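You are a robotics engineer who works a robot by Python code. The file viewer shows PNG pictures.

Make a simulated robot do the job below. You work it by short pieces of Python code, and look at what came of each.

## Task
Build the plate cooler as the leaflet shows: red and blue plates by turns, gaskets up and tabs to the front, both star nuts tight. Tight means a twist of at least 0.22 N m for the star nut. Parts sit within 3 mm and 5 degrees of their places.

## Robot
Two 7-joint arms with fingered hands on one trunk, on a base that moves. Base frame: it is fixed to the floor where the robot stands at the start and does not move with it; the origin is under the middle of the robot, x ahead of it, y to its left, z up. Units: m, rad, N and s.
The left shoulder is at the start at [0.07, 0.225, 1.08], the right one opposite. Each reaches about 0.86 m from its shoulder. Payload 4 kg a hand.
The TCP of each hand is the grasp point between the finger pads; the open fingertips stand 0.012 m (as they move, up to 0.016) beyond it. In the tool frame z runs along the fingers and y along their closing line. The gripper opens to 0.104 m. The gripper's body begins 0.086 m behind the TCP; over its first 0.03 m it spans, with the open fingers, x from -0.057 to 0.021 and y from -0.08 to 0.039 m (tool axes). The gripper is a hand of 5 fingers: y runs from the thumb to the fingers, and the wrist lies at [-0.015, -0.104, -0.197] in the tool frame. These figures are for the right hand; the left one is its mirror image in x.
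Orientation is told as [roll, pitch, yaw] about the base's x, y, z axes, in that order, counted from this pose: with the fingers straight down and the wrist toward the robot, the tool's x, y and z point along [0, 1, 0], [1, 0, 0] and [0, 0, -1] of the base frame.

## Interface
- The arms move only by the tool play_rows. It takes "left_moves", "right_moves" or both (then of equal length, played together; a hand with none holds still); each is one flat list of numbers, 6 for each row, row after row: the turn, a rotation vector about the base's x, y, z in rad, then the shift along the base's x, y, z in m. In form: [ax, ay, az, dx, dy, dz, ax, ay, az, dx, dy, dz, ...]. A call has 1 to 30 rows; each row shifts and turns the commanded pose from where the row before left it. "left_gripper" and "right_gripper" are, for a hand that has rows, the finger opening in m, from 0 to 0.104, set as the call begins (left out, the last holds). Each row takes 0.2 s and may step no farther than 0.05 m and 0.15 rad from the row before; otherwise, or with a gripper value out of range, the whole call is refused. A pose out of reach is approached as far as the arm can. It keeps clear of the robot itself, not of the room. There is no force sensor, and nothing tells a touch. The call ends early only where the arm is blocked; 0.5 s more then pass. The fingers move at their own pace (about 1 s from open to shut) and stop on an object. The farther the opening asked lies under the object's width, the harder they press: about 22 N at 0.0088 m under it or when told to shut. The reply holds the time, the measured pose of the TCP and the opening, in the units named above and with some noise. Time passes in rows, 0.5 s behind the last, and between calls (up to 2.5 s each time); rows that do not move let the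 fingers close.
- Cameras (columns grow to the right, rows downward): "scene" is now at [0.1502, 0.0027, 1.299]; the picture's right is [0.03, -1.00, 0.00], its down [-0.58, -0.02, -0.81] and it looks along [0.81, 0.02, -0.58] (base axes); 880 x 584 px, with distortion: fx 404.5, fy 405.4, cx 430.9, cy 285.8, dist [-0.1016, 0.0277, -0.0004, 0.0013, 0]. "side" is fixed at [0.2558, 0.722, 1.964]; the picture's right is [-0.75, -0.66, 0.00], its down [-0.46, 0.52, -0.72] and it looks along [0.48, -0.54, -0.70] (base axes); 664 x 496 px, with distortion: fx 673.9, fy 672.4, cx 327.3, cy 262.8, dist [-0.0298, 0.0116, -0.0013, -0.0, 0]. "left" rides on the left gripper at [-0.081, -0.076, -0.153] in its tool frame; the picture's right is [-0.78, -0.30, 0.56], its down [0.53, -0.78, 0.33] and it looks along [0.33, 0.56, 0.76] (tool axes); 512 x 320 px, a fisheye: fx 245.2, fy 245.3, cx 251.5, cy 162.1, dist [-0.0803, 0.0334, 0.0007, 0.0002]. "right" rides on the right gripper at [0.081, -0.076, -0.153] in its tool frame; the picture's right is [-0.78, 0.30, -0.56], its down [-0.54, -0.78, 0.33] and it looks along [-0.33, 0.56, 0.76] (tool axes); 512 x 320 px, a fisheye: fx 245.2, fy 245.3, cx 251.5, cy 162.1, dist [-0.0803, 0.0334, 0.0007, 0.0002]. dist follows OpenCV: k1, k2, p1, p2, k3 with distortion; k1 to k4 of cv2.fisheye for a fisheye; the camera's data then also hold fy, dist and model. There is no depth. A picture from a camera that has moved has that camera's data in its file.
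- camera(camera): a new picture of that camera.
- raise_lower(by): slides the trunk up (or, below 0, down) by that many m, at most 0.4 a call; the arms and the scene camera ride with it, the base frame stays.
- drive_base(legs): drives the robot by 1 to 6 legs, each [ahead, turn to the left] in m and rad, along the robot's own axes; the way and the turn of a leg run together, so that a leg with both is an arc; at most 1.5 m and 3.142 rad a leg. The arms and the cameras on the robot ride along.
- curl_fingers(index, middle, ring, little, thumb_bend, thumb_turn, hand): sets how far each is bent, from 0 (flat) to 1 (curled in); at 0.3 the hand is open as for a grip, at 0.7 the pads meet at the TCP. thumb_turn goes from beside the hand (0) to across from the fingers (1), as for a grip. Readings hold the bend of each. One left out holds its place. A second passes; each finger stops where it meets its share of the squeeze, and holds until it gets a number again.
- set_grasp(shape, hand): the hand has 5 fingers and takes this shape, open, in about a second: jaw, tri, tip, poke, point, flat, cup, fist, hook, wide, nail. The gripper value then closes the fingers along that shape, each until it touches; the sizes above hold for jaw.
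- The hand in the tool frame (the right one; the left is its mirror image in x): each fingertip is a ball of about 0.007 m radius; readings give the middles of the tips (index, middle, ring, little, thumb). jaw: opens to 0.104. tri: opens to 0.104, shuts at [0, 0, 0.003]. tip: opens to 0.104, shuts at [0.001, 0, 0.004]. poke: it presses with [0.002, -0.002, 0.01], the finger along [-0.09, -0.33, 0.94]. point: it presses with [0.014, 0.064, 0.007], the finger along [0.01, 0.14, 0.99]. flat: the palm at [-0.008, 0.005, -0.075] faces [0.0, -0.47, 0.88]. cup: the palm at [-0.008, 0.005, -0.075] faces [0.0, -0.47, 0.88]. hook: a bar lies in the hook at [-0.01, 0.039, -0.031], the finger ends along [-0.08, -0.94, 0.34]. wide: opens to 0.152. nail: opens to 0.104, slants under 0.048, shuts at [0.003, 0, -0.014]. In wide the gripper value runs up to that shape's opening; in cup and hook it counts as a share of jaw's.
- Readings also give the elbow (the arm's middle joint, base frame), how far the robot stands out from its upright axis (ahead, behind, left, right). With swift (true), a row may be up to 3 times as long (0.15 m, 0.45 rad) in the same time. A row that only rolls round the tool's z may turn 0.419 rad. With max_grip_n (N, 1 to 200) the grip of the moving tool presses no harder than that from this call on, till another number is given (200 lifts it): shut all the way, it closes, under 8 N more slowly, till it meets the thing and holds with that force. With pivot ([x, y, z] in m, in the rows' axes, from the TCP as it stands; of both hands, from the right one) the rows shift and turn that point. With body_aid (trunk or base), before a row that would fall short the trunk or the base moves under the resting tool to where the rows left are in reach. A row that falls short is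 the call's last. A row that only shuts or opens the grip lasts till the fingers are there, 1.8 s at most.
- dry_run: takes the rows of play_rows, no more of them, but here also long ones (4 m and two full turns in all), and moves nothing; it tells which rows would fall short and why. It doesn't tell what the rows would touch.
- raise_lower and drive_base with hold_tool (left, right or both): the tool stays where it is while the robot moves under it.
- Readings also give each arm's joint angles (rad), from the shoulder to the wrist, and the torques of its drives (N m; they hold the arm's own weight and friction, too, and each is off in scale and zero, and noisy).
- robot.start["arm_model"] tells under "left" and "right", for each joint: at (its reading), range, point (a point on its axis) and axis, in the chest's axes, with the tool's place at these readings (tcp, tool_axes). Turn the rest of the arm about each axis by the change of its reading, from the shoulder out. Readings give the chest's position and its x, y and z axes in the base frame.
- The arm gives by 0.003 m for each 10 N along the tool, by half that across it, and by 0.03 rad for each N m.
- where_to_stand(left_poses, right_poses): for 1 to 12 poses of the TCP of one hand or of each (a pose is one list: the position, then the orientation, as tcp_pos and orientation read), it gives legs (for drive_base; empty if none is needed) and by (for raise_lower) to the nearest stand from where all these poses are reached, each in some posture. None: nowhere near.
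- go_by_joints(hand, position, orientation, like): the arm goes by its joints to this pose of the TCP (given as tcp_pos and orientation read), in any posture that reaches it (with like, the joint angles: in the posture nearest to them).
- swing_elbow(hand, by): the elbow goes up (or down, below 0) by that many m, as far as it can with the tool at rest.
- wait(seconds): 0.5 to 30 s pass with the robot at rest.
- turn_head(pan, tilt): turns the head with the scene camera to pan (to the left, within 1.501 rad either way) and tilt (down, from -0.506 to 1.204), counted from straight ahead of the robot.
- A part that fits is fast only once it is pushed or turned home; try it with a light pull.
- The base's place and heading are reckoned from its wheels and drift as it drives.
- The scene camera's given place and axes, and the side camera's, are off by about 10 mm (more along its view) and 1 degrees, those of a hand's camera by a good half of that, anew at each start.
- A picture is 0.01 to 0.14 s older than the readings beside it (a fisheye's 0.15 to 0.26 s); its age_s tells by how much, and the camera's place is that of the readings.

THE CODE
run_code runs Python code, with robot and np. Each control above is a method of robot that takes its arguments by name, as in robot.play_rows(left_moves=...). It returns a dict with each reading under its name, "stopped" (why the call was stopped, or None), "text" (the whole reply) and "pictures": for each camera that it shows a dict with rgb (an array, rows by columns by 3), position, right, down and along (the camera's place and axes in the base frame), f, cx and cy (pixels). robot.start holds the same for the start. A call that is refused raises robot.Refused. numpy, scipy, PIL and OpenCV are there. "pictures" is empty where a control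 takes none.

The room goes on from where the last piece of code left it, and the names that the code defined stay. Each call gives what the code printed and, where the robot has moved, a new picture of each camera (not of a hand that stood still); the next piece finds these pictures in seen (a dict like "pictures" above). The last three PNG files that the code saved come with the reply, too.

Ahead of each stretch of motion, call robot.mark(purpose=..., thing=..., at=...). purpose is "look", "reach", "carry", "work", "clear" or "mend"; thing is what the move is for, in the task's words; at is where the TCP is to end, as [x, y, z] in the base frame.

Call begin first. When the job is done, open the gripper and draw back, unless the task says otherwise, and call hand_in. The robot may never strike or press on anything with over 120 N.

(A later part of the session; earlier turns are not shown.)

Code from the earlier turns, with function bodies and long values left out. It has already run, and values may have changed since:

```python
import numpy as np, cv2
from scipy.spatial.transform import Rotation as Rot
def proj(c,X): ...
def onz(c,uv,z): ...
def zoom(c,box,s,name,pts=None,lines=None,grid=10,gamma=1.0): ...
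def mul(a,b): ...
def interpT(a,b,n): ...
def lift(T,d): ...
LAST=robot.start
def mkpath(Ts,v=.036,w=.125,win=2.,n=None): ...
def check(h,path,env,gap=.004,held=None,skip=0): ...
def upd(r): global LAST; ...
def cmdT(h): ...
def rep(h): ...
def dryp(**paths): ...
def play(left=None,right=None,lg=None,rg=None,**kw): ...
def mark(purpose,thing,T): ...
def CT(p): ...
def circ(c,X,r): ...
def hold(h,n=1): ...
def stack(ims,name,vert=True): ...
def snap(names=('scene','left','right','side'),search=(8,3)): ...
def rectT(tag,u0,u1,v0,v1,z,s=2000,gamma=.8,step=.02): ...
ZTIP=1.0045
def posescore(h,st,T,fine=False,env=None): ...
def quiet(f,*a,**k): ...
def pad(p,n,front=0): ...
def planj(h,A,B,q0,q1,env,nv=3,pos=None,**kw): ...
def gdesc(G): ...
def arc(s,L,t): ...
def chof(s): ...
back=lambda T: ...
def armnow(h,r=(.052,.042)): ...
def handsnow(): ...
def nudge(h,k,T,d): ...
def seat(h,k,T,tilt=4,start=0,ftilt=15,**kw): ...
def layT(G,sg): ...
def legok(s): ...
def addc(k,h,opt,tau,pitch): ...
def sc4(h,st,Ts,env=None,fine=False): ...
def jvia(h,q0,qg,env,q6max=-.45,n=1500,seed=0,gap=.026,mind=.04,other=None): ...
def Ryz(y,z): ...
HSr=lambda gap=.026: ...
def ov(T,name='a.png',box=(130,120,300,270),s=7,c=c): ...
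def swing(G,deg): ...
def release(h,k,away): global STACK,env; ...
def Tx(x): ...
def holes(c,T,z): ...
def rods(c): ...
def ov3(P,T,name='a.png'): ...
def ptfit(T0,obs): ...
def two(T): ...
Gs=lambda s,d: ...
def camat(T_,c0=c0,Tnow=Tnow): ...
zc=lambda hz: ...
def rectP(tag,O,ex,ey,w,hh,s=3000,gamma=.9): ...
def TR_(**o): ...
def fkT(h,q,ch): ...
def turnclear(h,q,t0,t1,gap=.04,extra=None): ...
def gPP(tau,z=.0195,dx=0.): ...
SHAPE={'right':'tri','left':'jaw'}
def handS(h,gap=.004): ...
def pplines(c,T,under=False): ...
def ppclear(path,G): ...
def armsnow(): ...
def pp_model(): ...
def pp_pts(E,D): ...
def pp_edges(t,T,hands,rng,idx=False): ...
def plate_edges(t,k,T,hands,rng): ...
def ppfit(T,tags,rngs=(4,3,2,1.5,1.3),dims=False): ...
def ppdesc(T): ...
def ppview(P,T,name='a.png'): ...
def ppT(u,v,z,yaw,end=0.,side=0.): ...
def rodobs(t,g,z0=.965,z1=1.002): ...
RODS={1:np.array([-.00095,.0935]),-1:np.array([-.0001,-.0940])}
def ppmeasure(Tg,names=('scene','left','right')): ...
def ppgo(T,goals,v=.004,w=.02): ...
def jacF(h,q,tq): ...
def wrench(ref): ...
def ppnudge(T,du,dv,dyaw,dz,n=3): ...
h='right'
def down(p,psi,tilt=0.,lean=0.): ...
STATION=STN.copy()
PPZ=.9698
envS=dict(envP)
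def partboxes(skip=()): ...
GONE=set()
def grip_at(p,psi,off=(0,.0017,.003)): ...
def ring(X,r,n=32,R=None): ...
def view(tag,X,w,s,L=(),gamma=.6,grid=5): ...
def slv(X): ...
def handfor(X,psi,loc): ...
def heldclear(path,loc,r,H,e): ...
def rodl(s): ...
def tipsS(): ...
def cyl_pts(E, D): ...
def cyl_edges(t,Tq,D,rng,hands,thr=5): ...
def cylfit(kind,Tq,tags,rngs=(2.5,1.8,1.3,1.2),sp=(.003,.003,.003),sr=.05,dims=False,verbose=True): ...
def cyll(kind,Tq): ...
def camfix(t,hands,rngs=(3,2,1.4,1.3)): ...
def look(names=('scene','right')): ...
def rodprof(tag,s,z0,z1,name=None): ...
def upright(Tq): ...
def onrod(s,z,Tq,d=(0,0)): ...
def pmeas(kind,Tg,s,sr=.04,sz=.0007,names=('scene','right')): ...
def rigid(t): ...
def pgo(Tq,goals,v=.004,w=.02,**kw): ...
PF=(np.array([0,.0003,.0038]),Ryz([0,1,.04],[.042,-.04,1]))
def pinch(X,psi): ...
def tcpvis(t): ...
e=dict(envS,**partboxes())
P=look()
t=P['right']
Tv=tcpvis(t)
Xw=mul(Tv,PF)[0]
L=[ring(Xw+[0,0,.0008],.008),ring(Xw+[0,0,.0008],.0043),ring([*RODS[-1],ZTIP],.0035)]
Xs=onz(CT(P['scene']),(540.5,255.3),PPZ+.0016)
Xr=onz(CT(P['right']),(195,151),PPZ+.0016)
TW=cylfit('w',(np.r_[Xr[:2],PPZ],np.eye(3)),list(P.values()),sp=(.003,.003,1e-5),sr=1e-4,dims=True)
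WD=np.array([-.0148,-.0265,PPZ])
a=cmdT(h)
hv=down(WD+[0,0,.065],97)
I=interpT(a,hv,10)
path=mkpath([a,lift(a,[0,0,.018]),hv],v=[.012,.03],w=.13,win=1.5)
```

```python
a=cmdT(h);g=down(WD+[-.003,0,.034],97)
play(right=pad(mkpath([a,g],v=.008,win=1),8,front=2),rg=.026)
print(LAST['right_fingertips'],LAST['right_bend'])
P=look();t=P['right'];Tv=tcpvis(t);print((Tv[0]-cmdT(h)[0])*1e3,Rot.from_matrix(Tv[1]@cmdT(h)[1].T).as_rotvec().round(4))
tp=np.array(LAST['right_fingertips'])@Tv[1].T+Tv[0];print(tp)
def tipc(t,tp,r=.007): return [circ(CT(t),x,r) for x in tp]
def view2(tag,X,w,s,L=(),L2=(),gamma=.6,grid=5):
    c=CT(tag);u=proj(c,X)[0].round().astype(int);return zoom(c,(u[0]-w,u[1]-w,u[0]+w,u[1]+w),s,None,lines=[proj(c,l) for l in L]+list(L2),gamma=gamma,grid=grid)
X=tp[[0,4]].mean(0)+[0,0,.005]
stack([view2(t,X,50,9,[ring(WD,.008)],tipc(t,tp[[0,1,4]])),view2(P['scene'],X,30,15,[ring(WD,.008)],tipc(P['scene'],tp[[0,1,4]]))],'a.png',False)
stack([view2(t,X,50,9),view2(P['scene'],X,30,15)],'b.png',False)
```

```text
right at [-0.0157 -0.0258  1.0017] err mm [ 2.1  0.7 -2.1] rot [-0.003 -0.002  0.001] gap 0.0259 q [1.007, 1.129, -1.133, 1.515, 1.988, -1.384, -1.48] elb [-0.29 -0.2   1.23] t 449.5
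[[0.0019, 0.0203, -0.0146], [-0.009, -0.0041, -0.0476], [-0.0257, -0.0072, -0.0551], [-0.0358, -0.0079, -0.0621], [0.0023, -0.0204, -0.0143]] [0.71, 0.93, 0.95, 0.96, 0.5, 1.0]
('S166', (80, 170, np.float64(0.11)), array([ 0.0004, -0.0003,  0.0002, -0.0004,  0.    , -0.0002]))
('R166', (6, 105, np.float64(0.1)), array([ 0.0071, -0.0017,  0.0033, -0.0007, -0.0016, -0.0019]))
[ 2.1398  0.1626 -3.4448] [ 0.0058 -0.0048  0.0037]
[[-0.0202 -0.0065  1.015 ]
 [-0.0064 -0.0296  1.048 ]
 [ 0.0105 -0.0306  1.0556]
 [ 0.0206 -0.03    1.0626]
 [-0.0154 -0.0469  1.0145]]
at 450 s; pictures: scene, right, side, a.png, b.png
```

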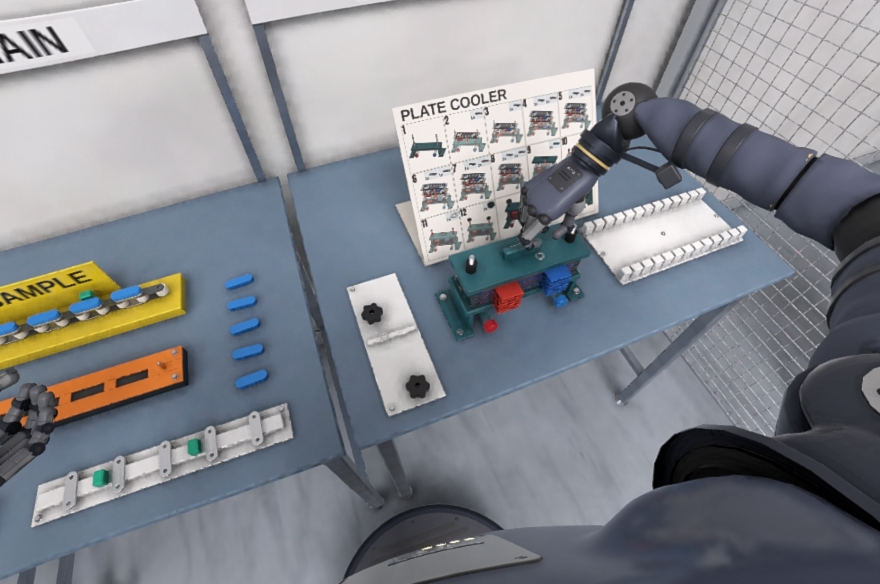

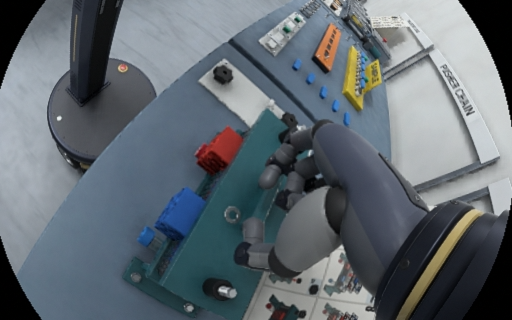

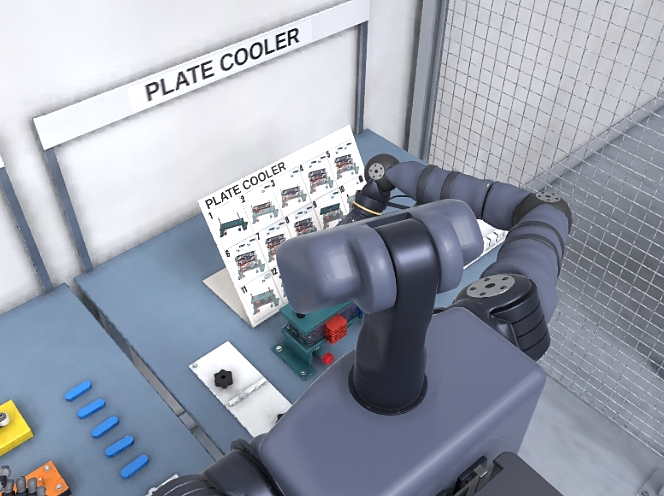

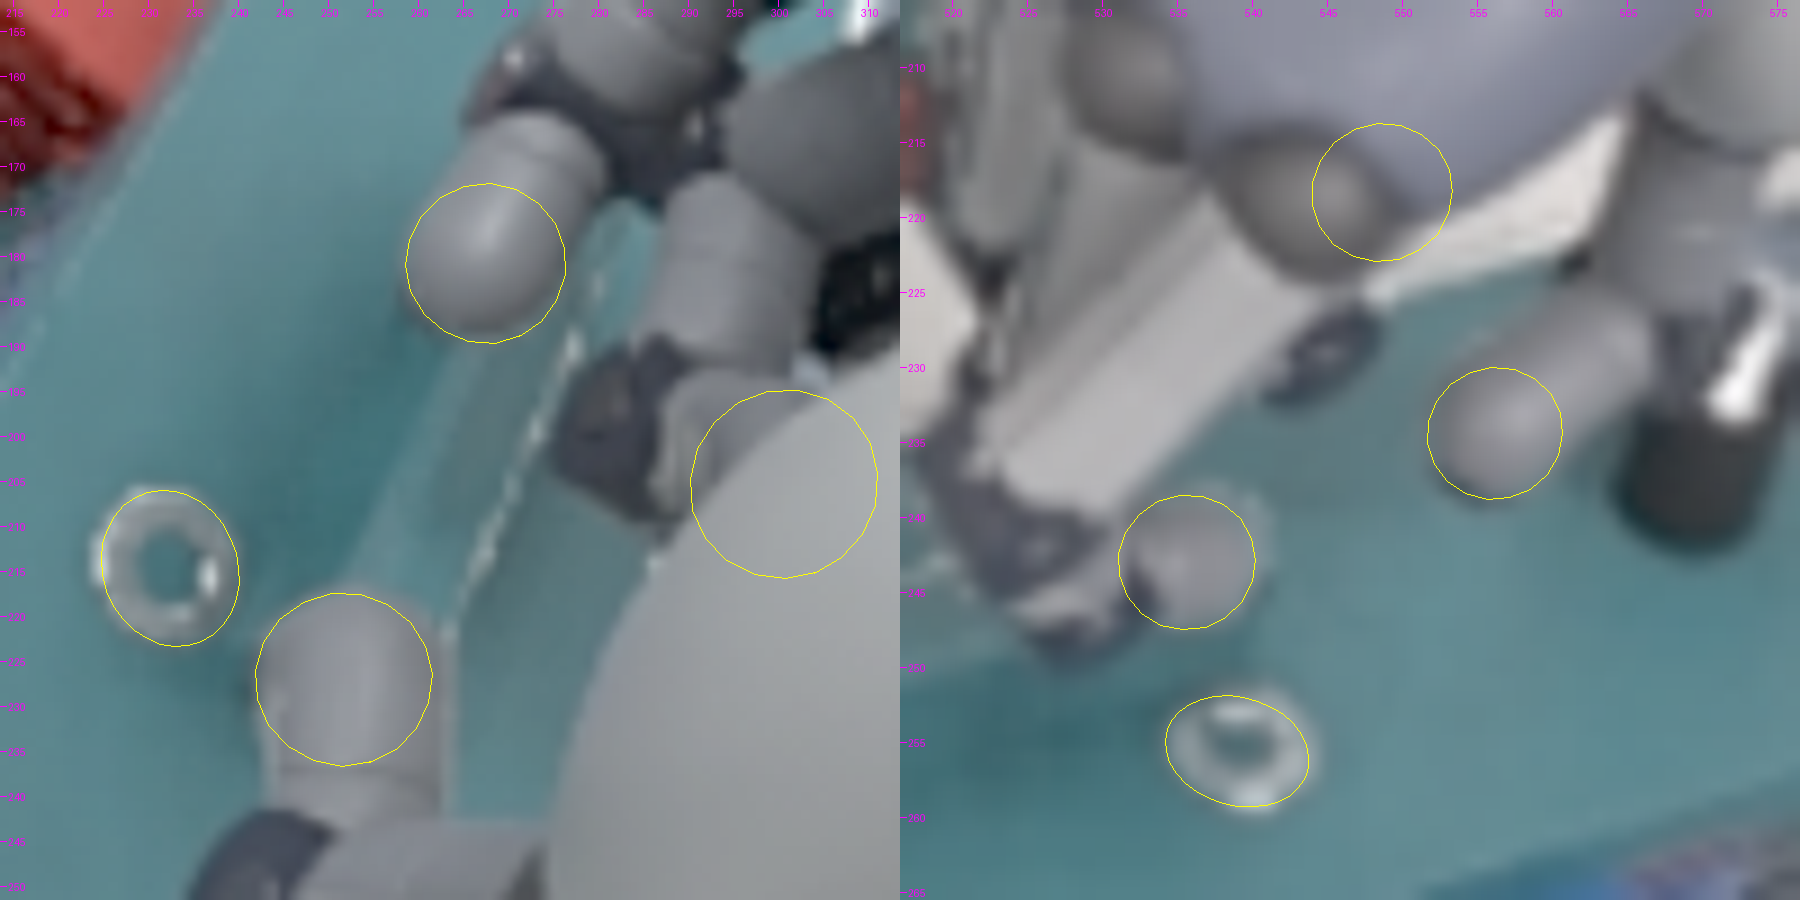

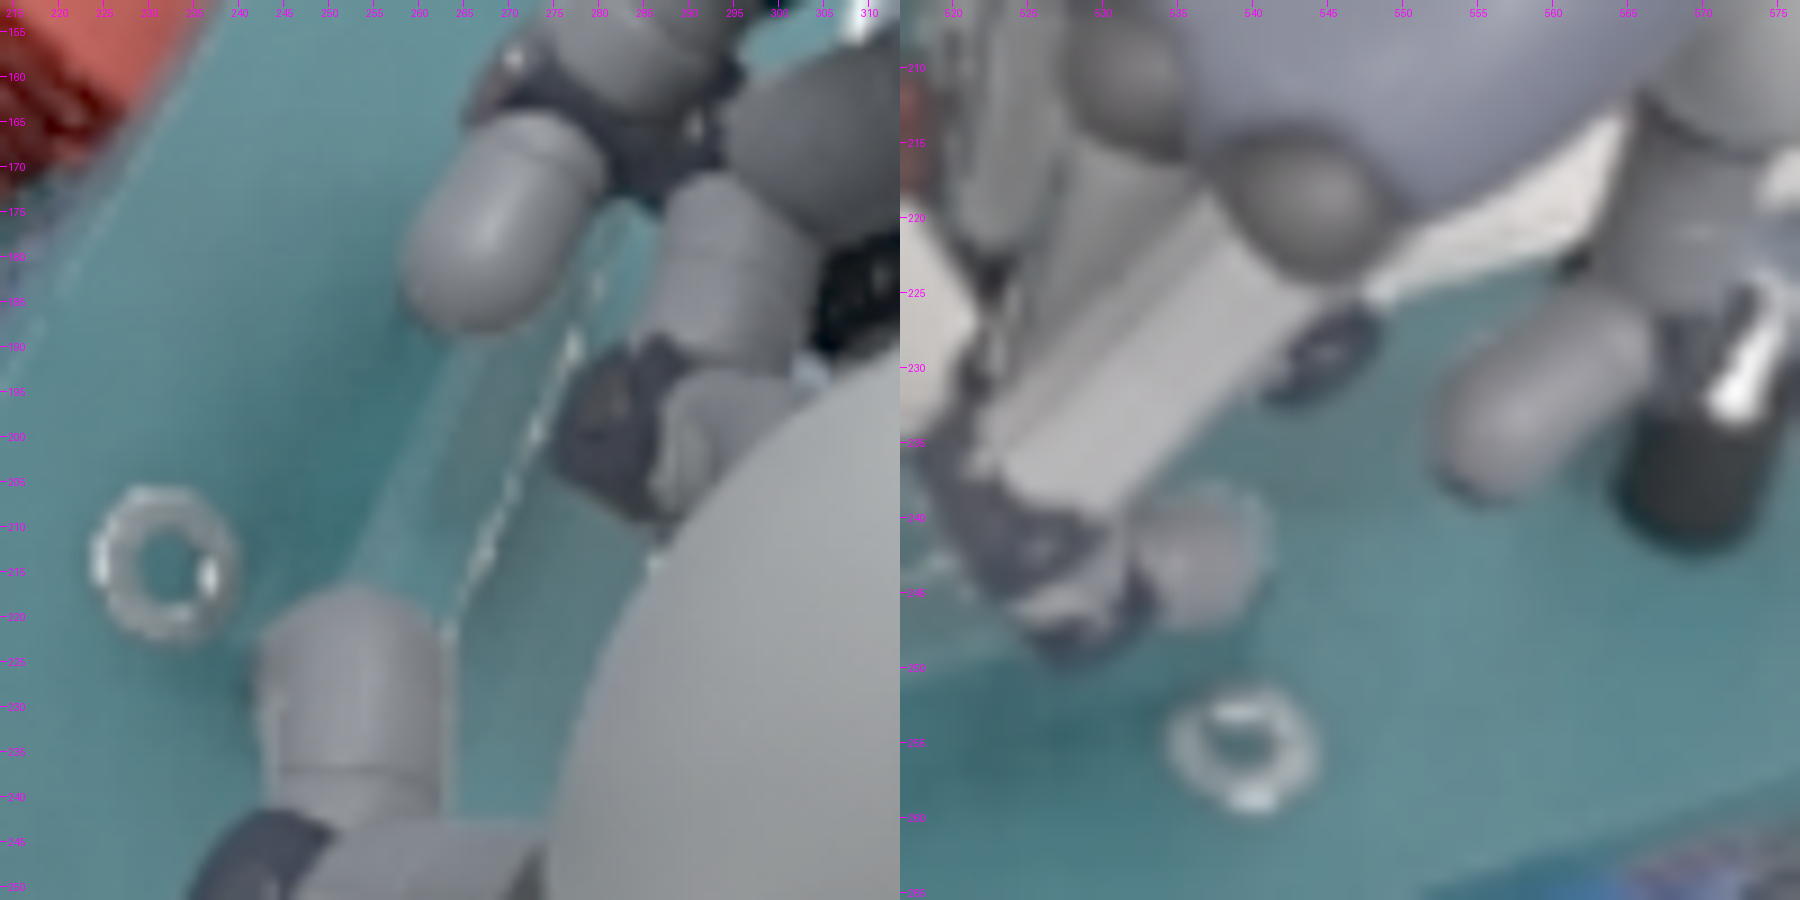

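```python
def tool(X): return Tv[1].T@(X-Tv[0])
for nm,r_,s_ in(('middle DIP',(283,199.5),(544.5,227.5)),('index DIP',(275,163),(527,244)),('thumb DIP',(245,254),(568,227))):
    X,res=TR_(R166=r_,S166=s_);print(nm,X,res,tool(X).round(4))
X=tp[[0,4]].mean(0)+[0,0,.015]
stack([view2(t,X,75,7,gamma=.6,grid=10),view2(P['scene'],X,42,12.5)],'b.png',False)
P2=quiet(snap,('left',));stack([view2(P2['left'],X,30,15)],'a.png');print(CT(P2['left'])['position'])
```

```text
middle DIP [-0.0108 -0.0238  1.0331] [1.1, 0.5] [-0.0053  0.0021 -0.0327]
index DIP [-0.0215  0.0099  1.0191] [1.4, 0.7] [ 0.0011  0.0368 -0.0186]
thumb DIP [-0.0135 -0.069   1.0205] [1.2, 0.5] [ 0.0031 -0.0425 -0.0204]
[-0.1285  0.8231  1.1867]
at 450 s; pictures: a.png
```

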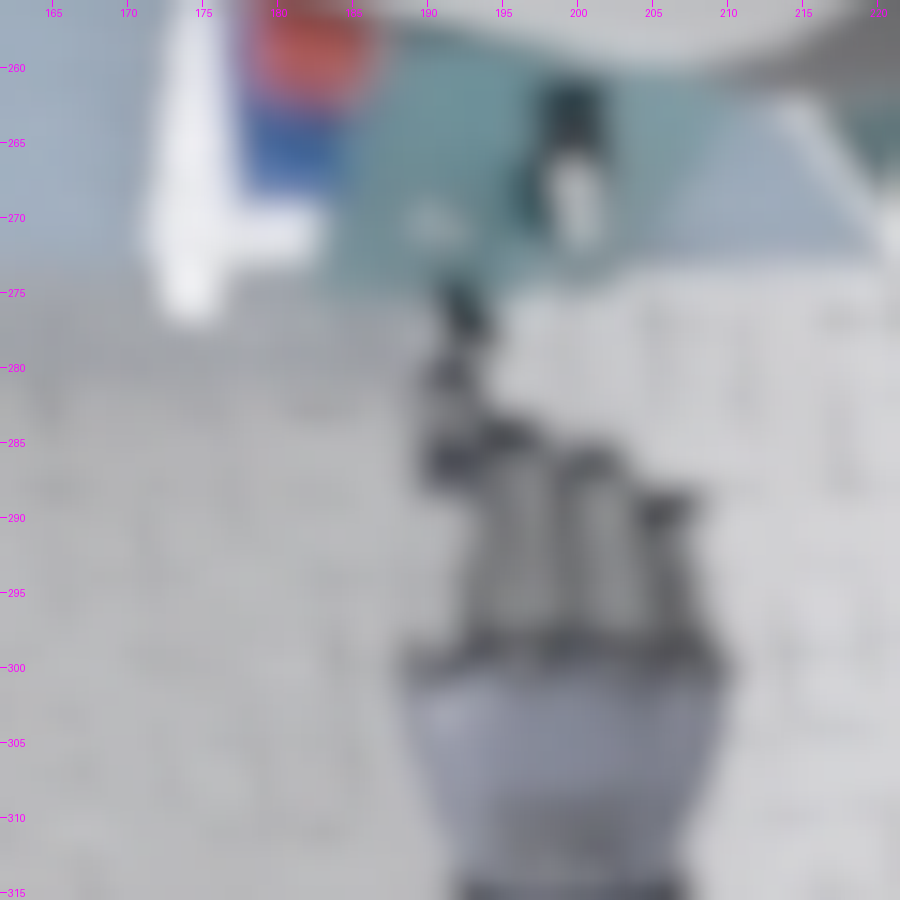

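```python
NF=np.array([.0021,0,-.0144])
def nailpose(X,psi,lean=0.): R=down(X,psi,0,lean)[1];return np.array(X,float)-R@NF,R
ERR=np.array([.002,.0003,-.003])
g=lift(nailpose(WD+[0,0,.0108],97,-7),-ERR);print(g[1][:,0])
mark('mend','washer',g)
play(right=mkpath([cmdT(h),lift(g,[-.001,0,.012]),g],v=[.012,.005],w=.06,win=1))
def nailview(Xw,show=True):
    P=look();t=P['right'];Tv=tcpvis(t);print('vis-cmd',((Tv[0]-cmdT(h)[0])*1e3).round(1),LAST['right_fingertips'],LAST['right_bend'])
    tp=np.array(LAST['right_fingertips'])@Tv[1].T+Tv[0];print('tips',tp[[0,4]],'mid-washer',((tp[[0,4]].mean(0)-Xw)*1e3).round(1))
    stack([view2(t,Xw+[0,0,.004],40,11,[ring(Xw,.008)],tipc(t,tp[[0,4]])),view2(P['scene'],Xw+[0,0,.004],22,20,[ring(Xw,.008)],tipc(P['scene'],tp[[0,4]]))],'a.png',False)
    stack([view2(t,Xw+[0,0,.004],40,11),view2(P['scene'],Xw+[0,0,.004],22,20)],'b.png',False);return P,Tv,tp
P,Tv,tp=nailview(WD)
```

```text
[-0.9851 -0.121  -0.1219]
right at [-0.0108 -0.0255  0.9691] err mm [ 2.2  0.9 -0.5] rot [0.001 0.003 0.001] gap 0.0259 q [0.909, 1.154, -1.121, 1.541, 1.976, -1.225, -1.593] elb [-0.31 -0.21  1.22] t 451.0
('S168', (88, 153, np.float64(0.13)), array([ 0.0007,  0.0012, -0.    ,  0.0006, -0.0001,  0.0006]))
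('R168', (6, 137, np.float64(0.1)), array([ 0.0001, -0.0021,  0.0012, -0.0018,  0.001 , -0.0026]))
vis-cmd [ 1.8  1.9 -1.8] [[0.0019, 0.0203, -0.0146], [-0.009, -0.0041, -0.0476], [-0.0257, -0.0072, -0.0551], [-0.0358, -0.0079, -0.0621], [0.0023, -0.0204, -0.0143]] [0.71, 0.93, 0.95, 0.96, 0.5, 1.0]
tips [[-0.0173 -0.0048  0.982 ]
 [-0.0126 -0.0452  0.9816]] mid-washer [-0.2  1.5 12. ]
at 451 s; pictures: scene, right, side, a.png, b.png
```

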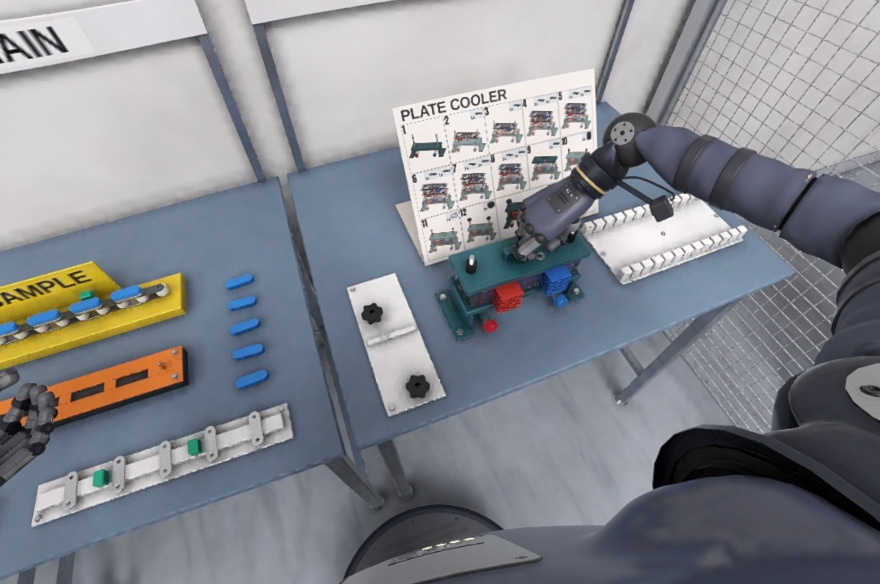

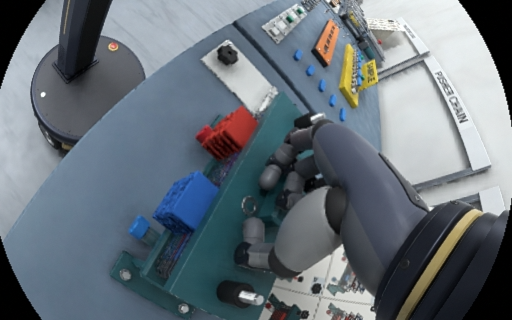

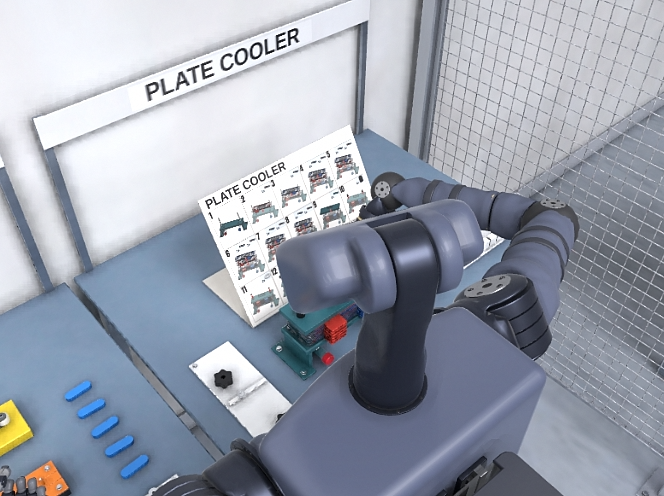

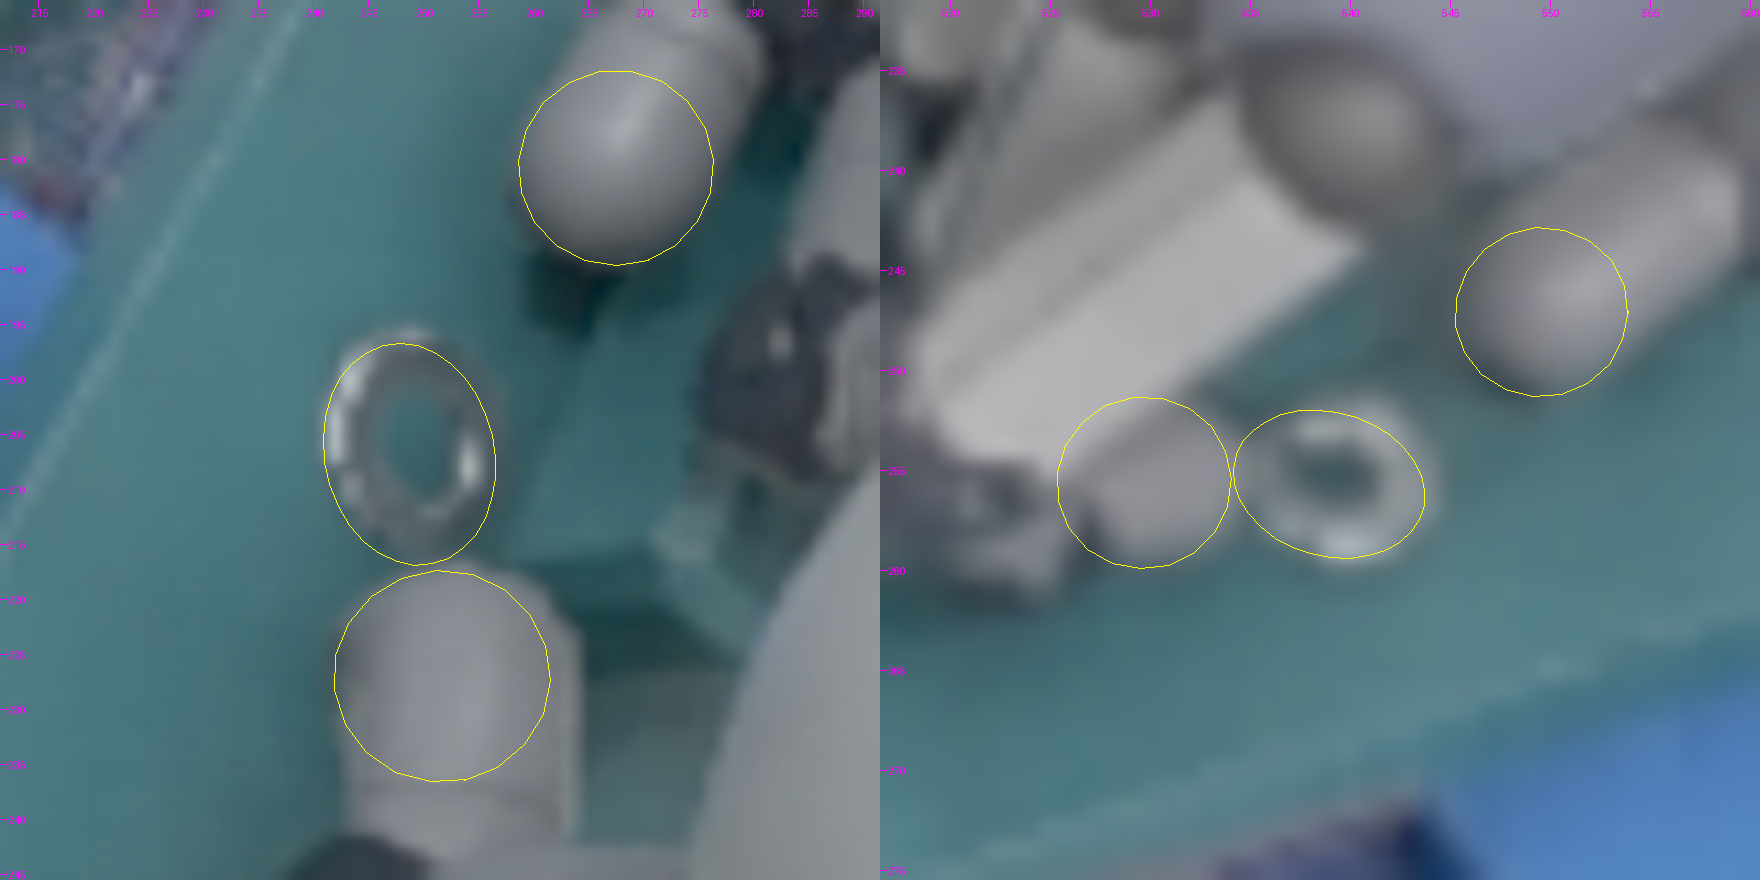

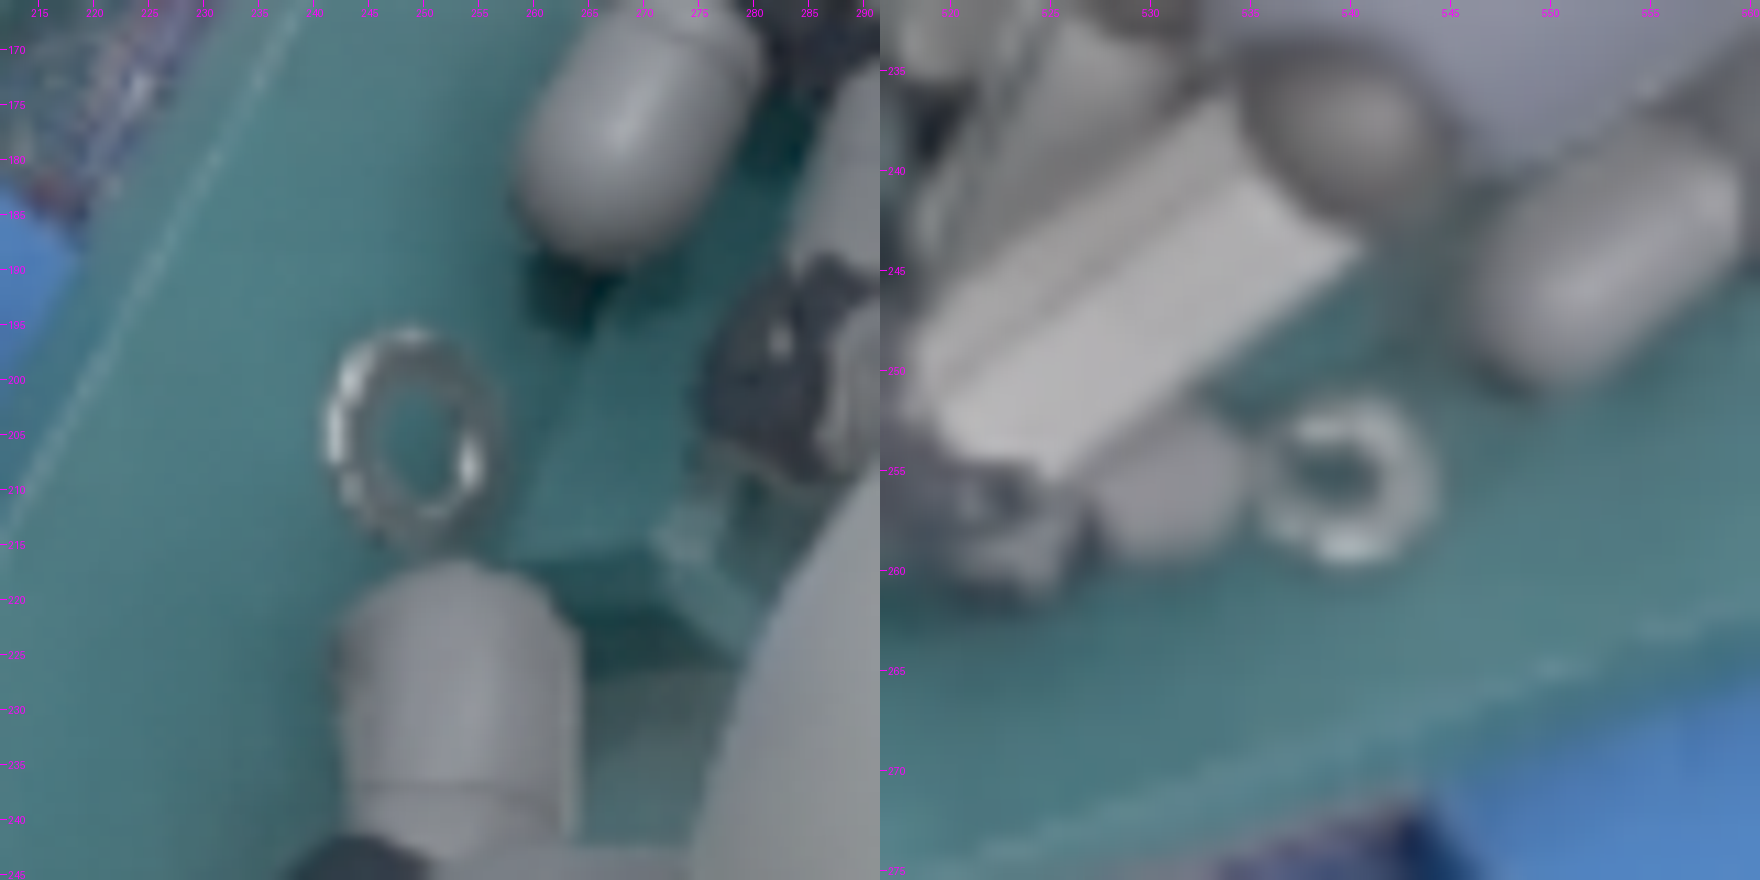

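```python
a=cmdT(h);TREF=list(LAST['right_joint torques']);g=lift(a,[-.0009,-.0014,-.0072])
mark('mend','washer',g)
play(right=mkpath([a,lift(a,[-.0009,-.0014,-.003]),g],v=[.003,.0025],win=1));print(wrench(TREF),LAST['right_fingertips'])
play(right=hold(h,1),rg=0.,max_grip_n=5);print(wrench(TREF))
P,Tv,tp=nailview(WD)
```

```text
right at [-0.0117 -0.0252  0.9678] err mm [2.2 2.5 5.4] rot [ 0.011 -0.006  0.002] gap 0.0262 q [0.897, 1.154, -1.114, 1.532, 1.99, -1.218, -1.614] elb [-0.3  -0.21  1.22] t 452.1
[-0.12 -0.76 -8.15 -0.29  0.17 -0.07] [[0.0019, 0.0203, -0.0146], [-0.009, -0.0041, -0.0476], [-0.0257, -0.0072, -0.0551], [-0.0358, -0.0079, -0.0621], [0.0023, -0.0204, -0.0143]]
right at [-0.0119 -0.0254  0.9677] err mm [2.  2.3 5.3] rot [ 0.017 -0.004  0.001] gap 0.0 q [0.897, 1.154, -1.114, 1.532, 1.991, -1.218, -1.616] elb [-0.3  -0.21  1.22] t 453.8
[-0.48  1.36 -7.7  -0.78  0.14 -0.14]
('S169', (88, 153, np.float64(0.11)), array([0.0006, 0.0012, 0.0002, 0.0001, 0.    , 0.0007]))
('R169', (6, 142, np.float64(0.11)), array([ 0.0001, -0.0042, -0.0002, -0.0003,  0.0004, -0.0024]))
vis-cmd [2.3 2.9 4.3] [[0.0039, 0.0058, -0.0127], [-0.0091, -0.0027, -0.0471], [-0.0257, -0.0072, -0.0551], [-0.0358, -0.0079, -0.0621], [0.0017, -0.0069, -0.0142]] [0.76, 0.93, 0.95, 0.96, 0.51, 1.0]
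tips [[-0.0178 -0.02    0.9788]
 [-0.0142 -0.0324  0.9804]] mid-washer [-1.2  0.3  9.8]
at 454 s; pictures: scene, right, side, a.png, b.png
```

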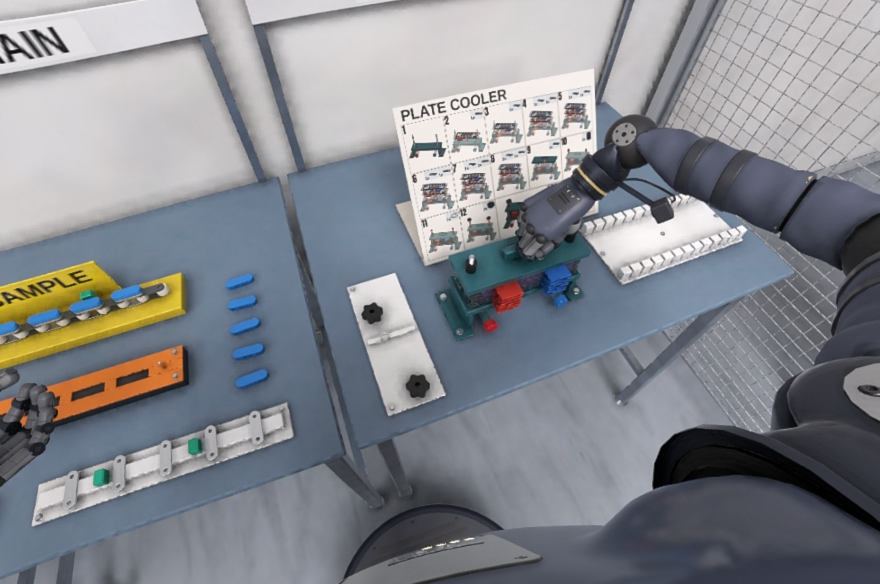

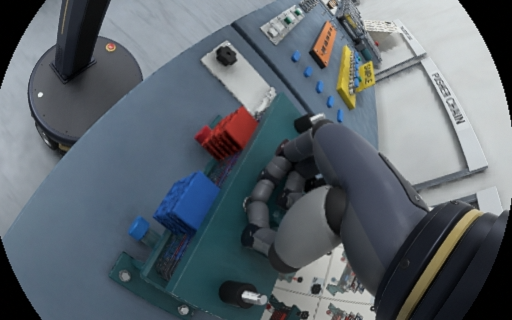

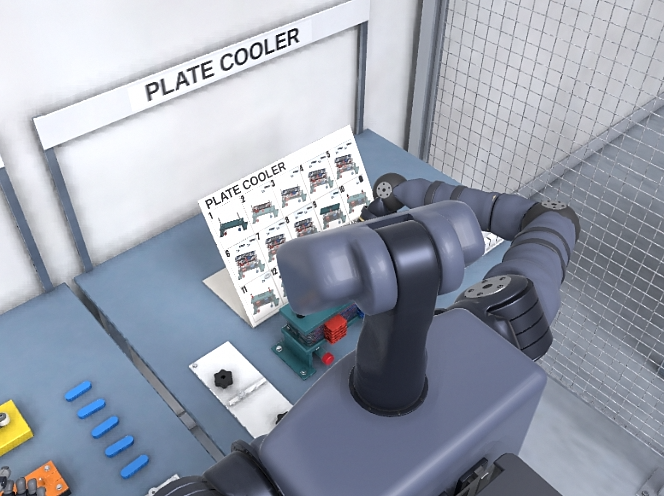

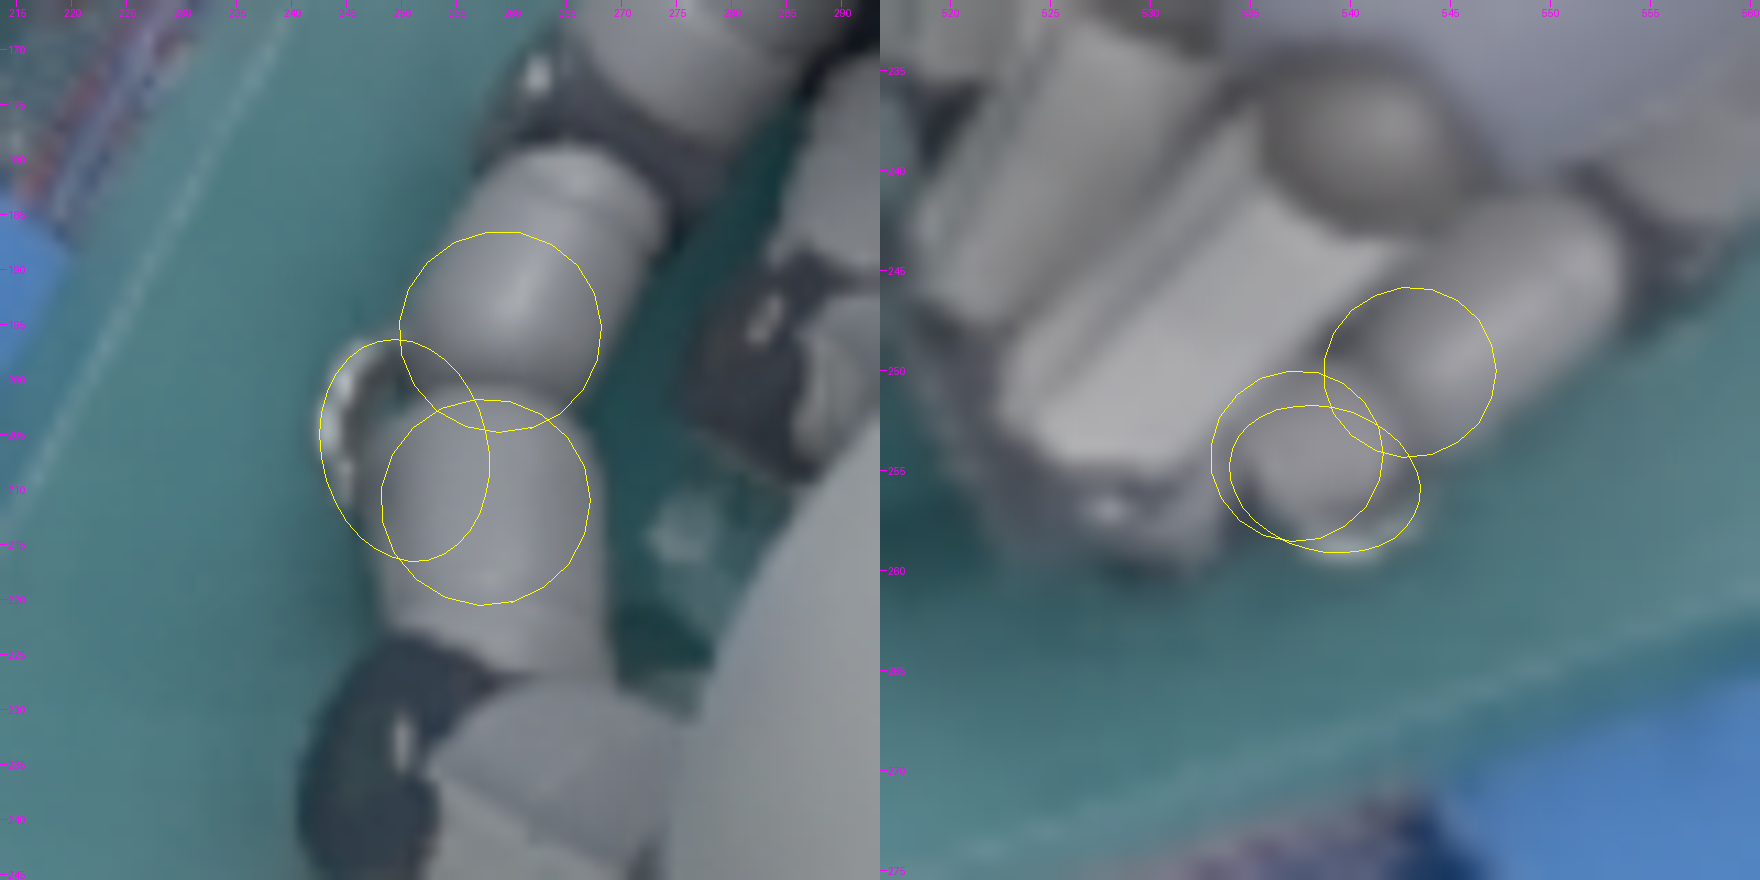

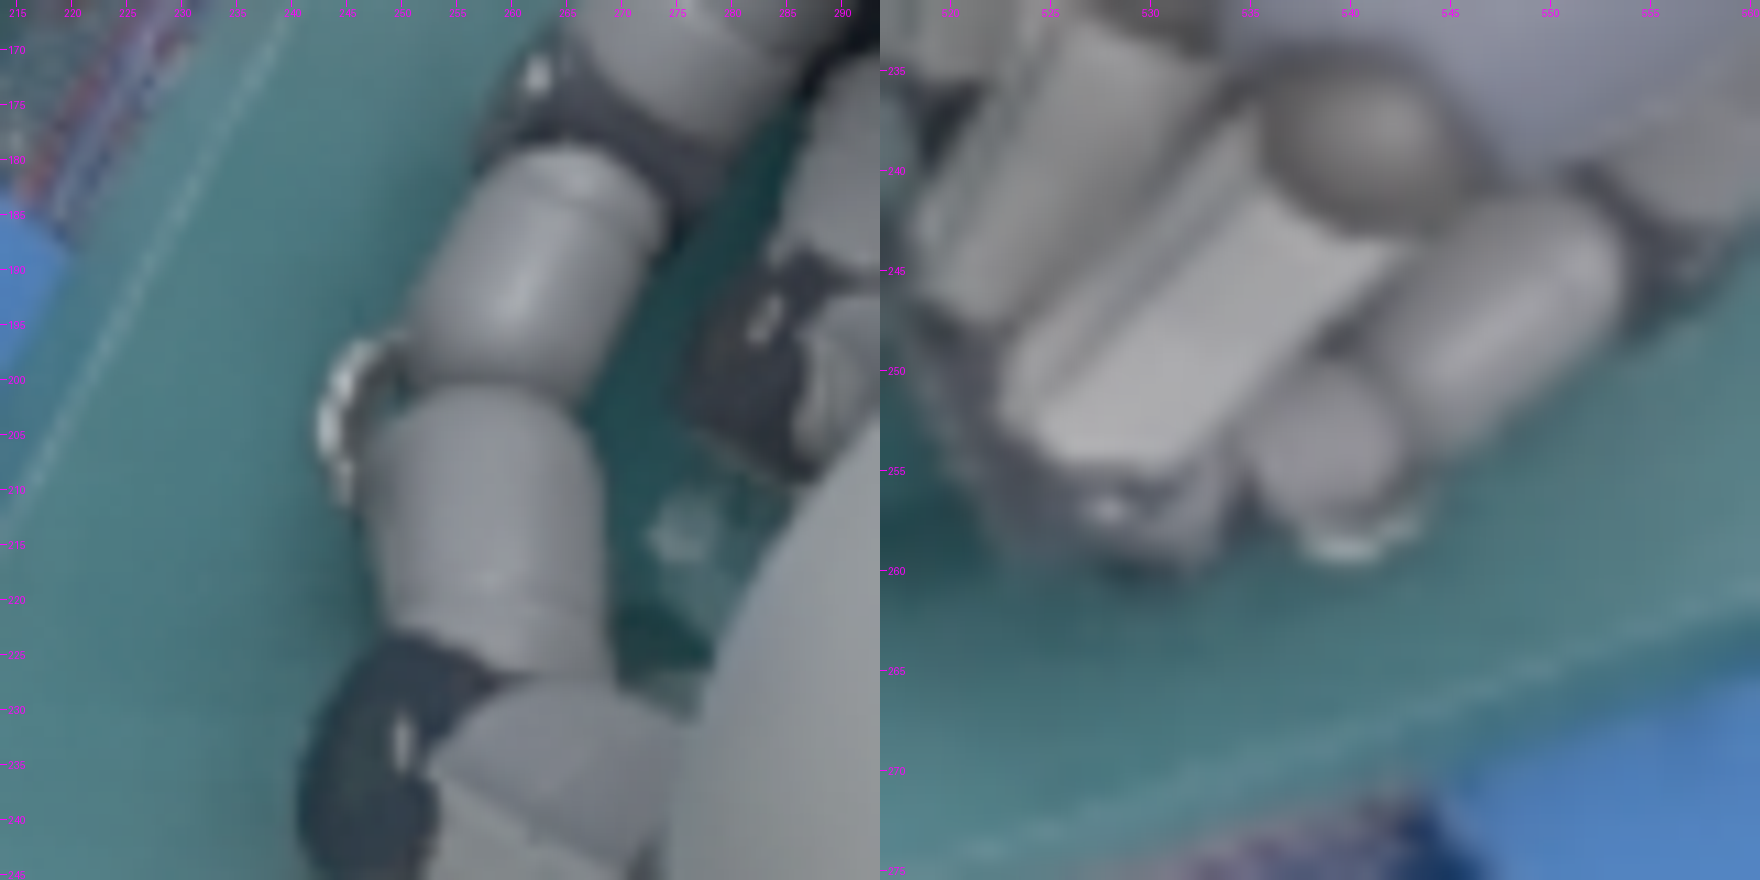

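```python
IX=np.array([.0039,.0058,-.0127])
def idxpose(X,psi,lean): R=down(X,psi,0,lean)[1];return np.array(X,float)-R@IX,R
ERR=np.array([.0018,.0012,-.0015])
a=cmdT(h);X0=WD+[-.0012,.002,0]
p1=lift(idxpose(X0+[-.001,.002,.0115],97,-12),-ERR);p2=lift(idxpose(X0+[0,0,.0112],97,-22),-ERR);p3=lift(idxpose(X0+[0,0,.0058],97,-22),-ERR)
path=mkpath([a,lift(a,[0,0,.007]),p1,p2,p3],v=[.005,.004,.004,.0025],w=.08,win=1)
p4=lift(idxpose(X0+[-.0105,0,.0058],97,-20),-ERR)
print(len(path),dryp(right=path+[p4]),check(h,path,{k:envS[k] for k in('rodR','slvR','rodL')},.02))
mark('mend','washer',p4)
play(right=path);print(wrench(TREF))
P,Tv,tp=nailview(WD)
```

```text
9 every row is in reach ((np.float64(0.0176), 'slvR', 8), (9, None, 0))
right at [-0.0085 -0.0292  0.9676] err mm [0.3 1.2 0.8] rot [-0.     0.002  0.004] gap 0.0 q [0.763, 1.278, -1.058, 1.679, 2.03, -0.948, -1.799] elb [-0.34 -0.22  1.24] t 455.7
[-6.5  -1.64 -2.26  0.56 -1.39 -0.71]
('S170', (94, 140, np.float64(0.12)), array([ 0.0003,  0.0005, -0.    ,  0.0002,  0.0001,  0.0002]))
('R170', (10, 156, np.float64(0.1)), array([ 0.0012, -0.0023,  0.0032, -0.0002, -0.0013, -0.0023]))
vis-cmd [ 1.7  1.9 -0. ] [[0.0047, 0.0035, -0.0153], [-0.0074, -0.0034, -0.0573], [-0.0251, -0.0054, -0.064], [-0.0369, -0.006, -0.0689], [0.0034, -0.0082, -0.0158]] [0.77, 1.0, 1.0, 1.0, 0.5, 1.0]
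tips [[-0.0176 -0.0263  0.9792]
 [-0.0151 -0.0378  0.9801]] mid-washer [-1.5 -5.5  9.9]
at 456 s; pictures: scene, right, side, a.png, b.png
```

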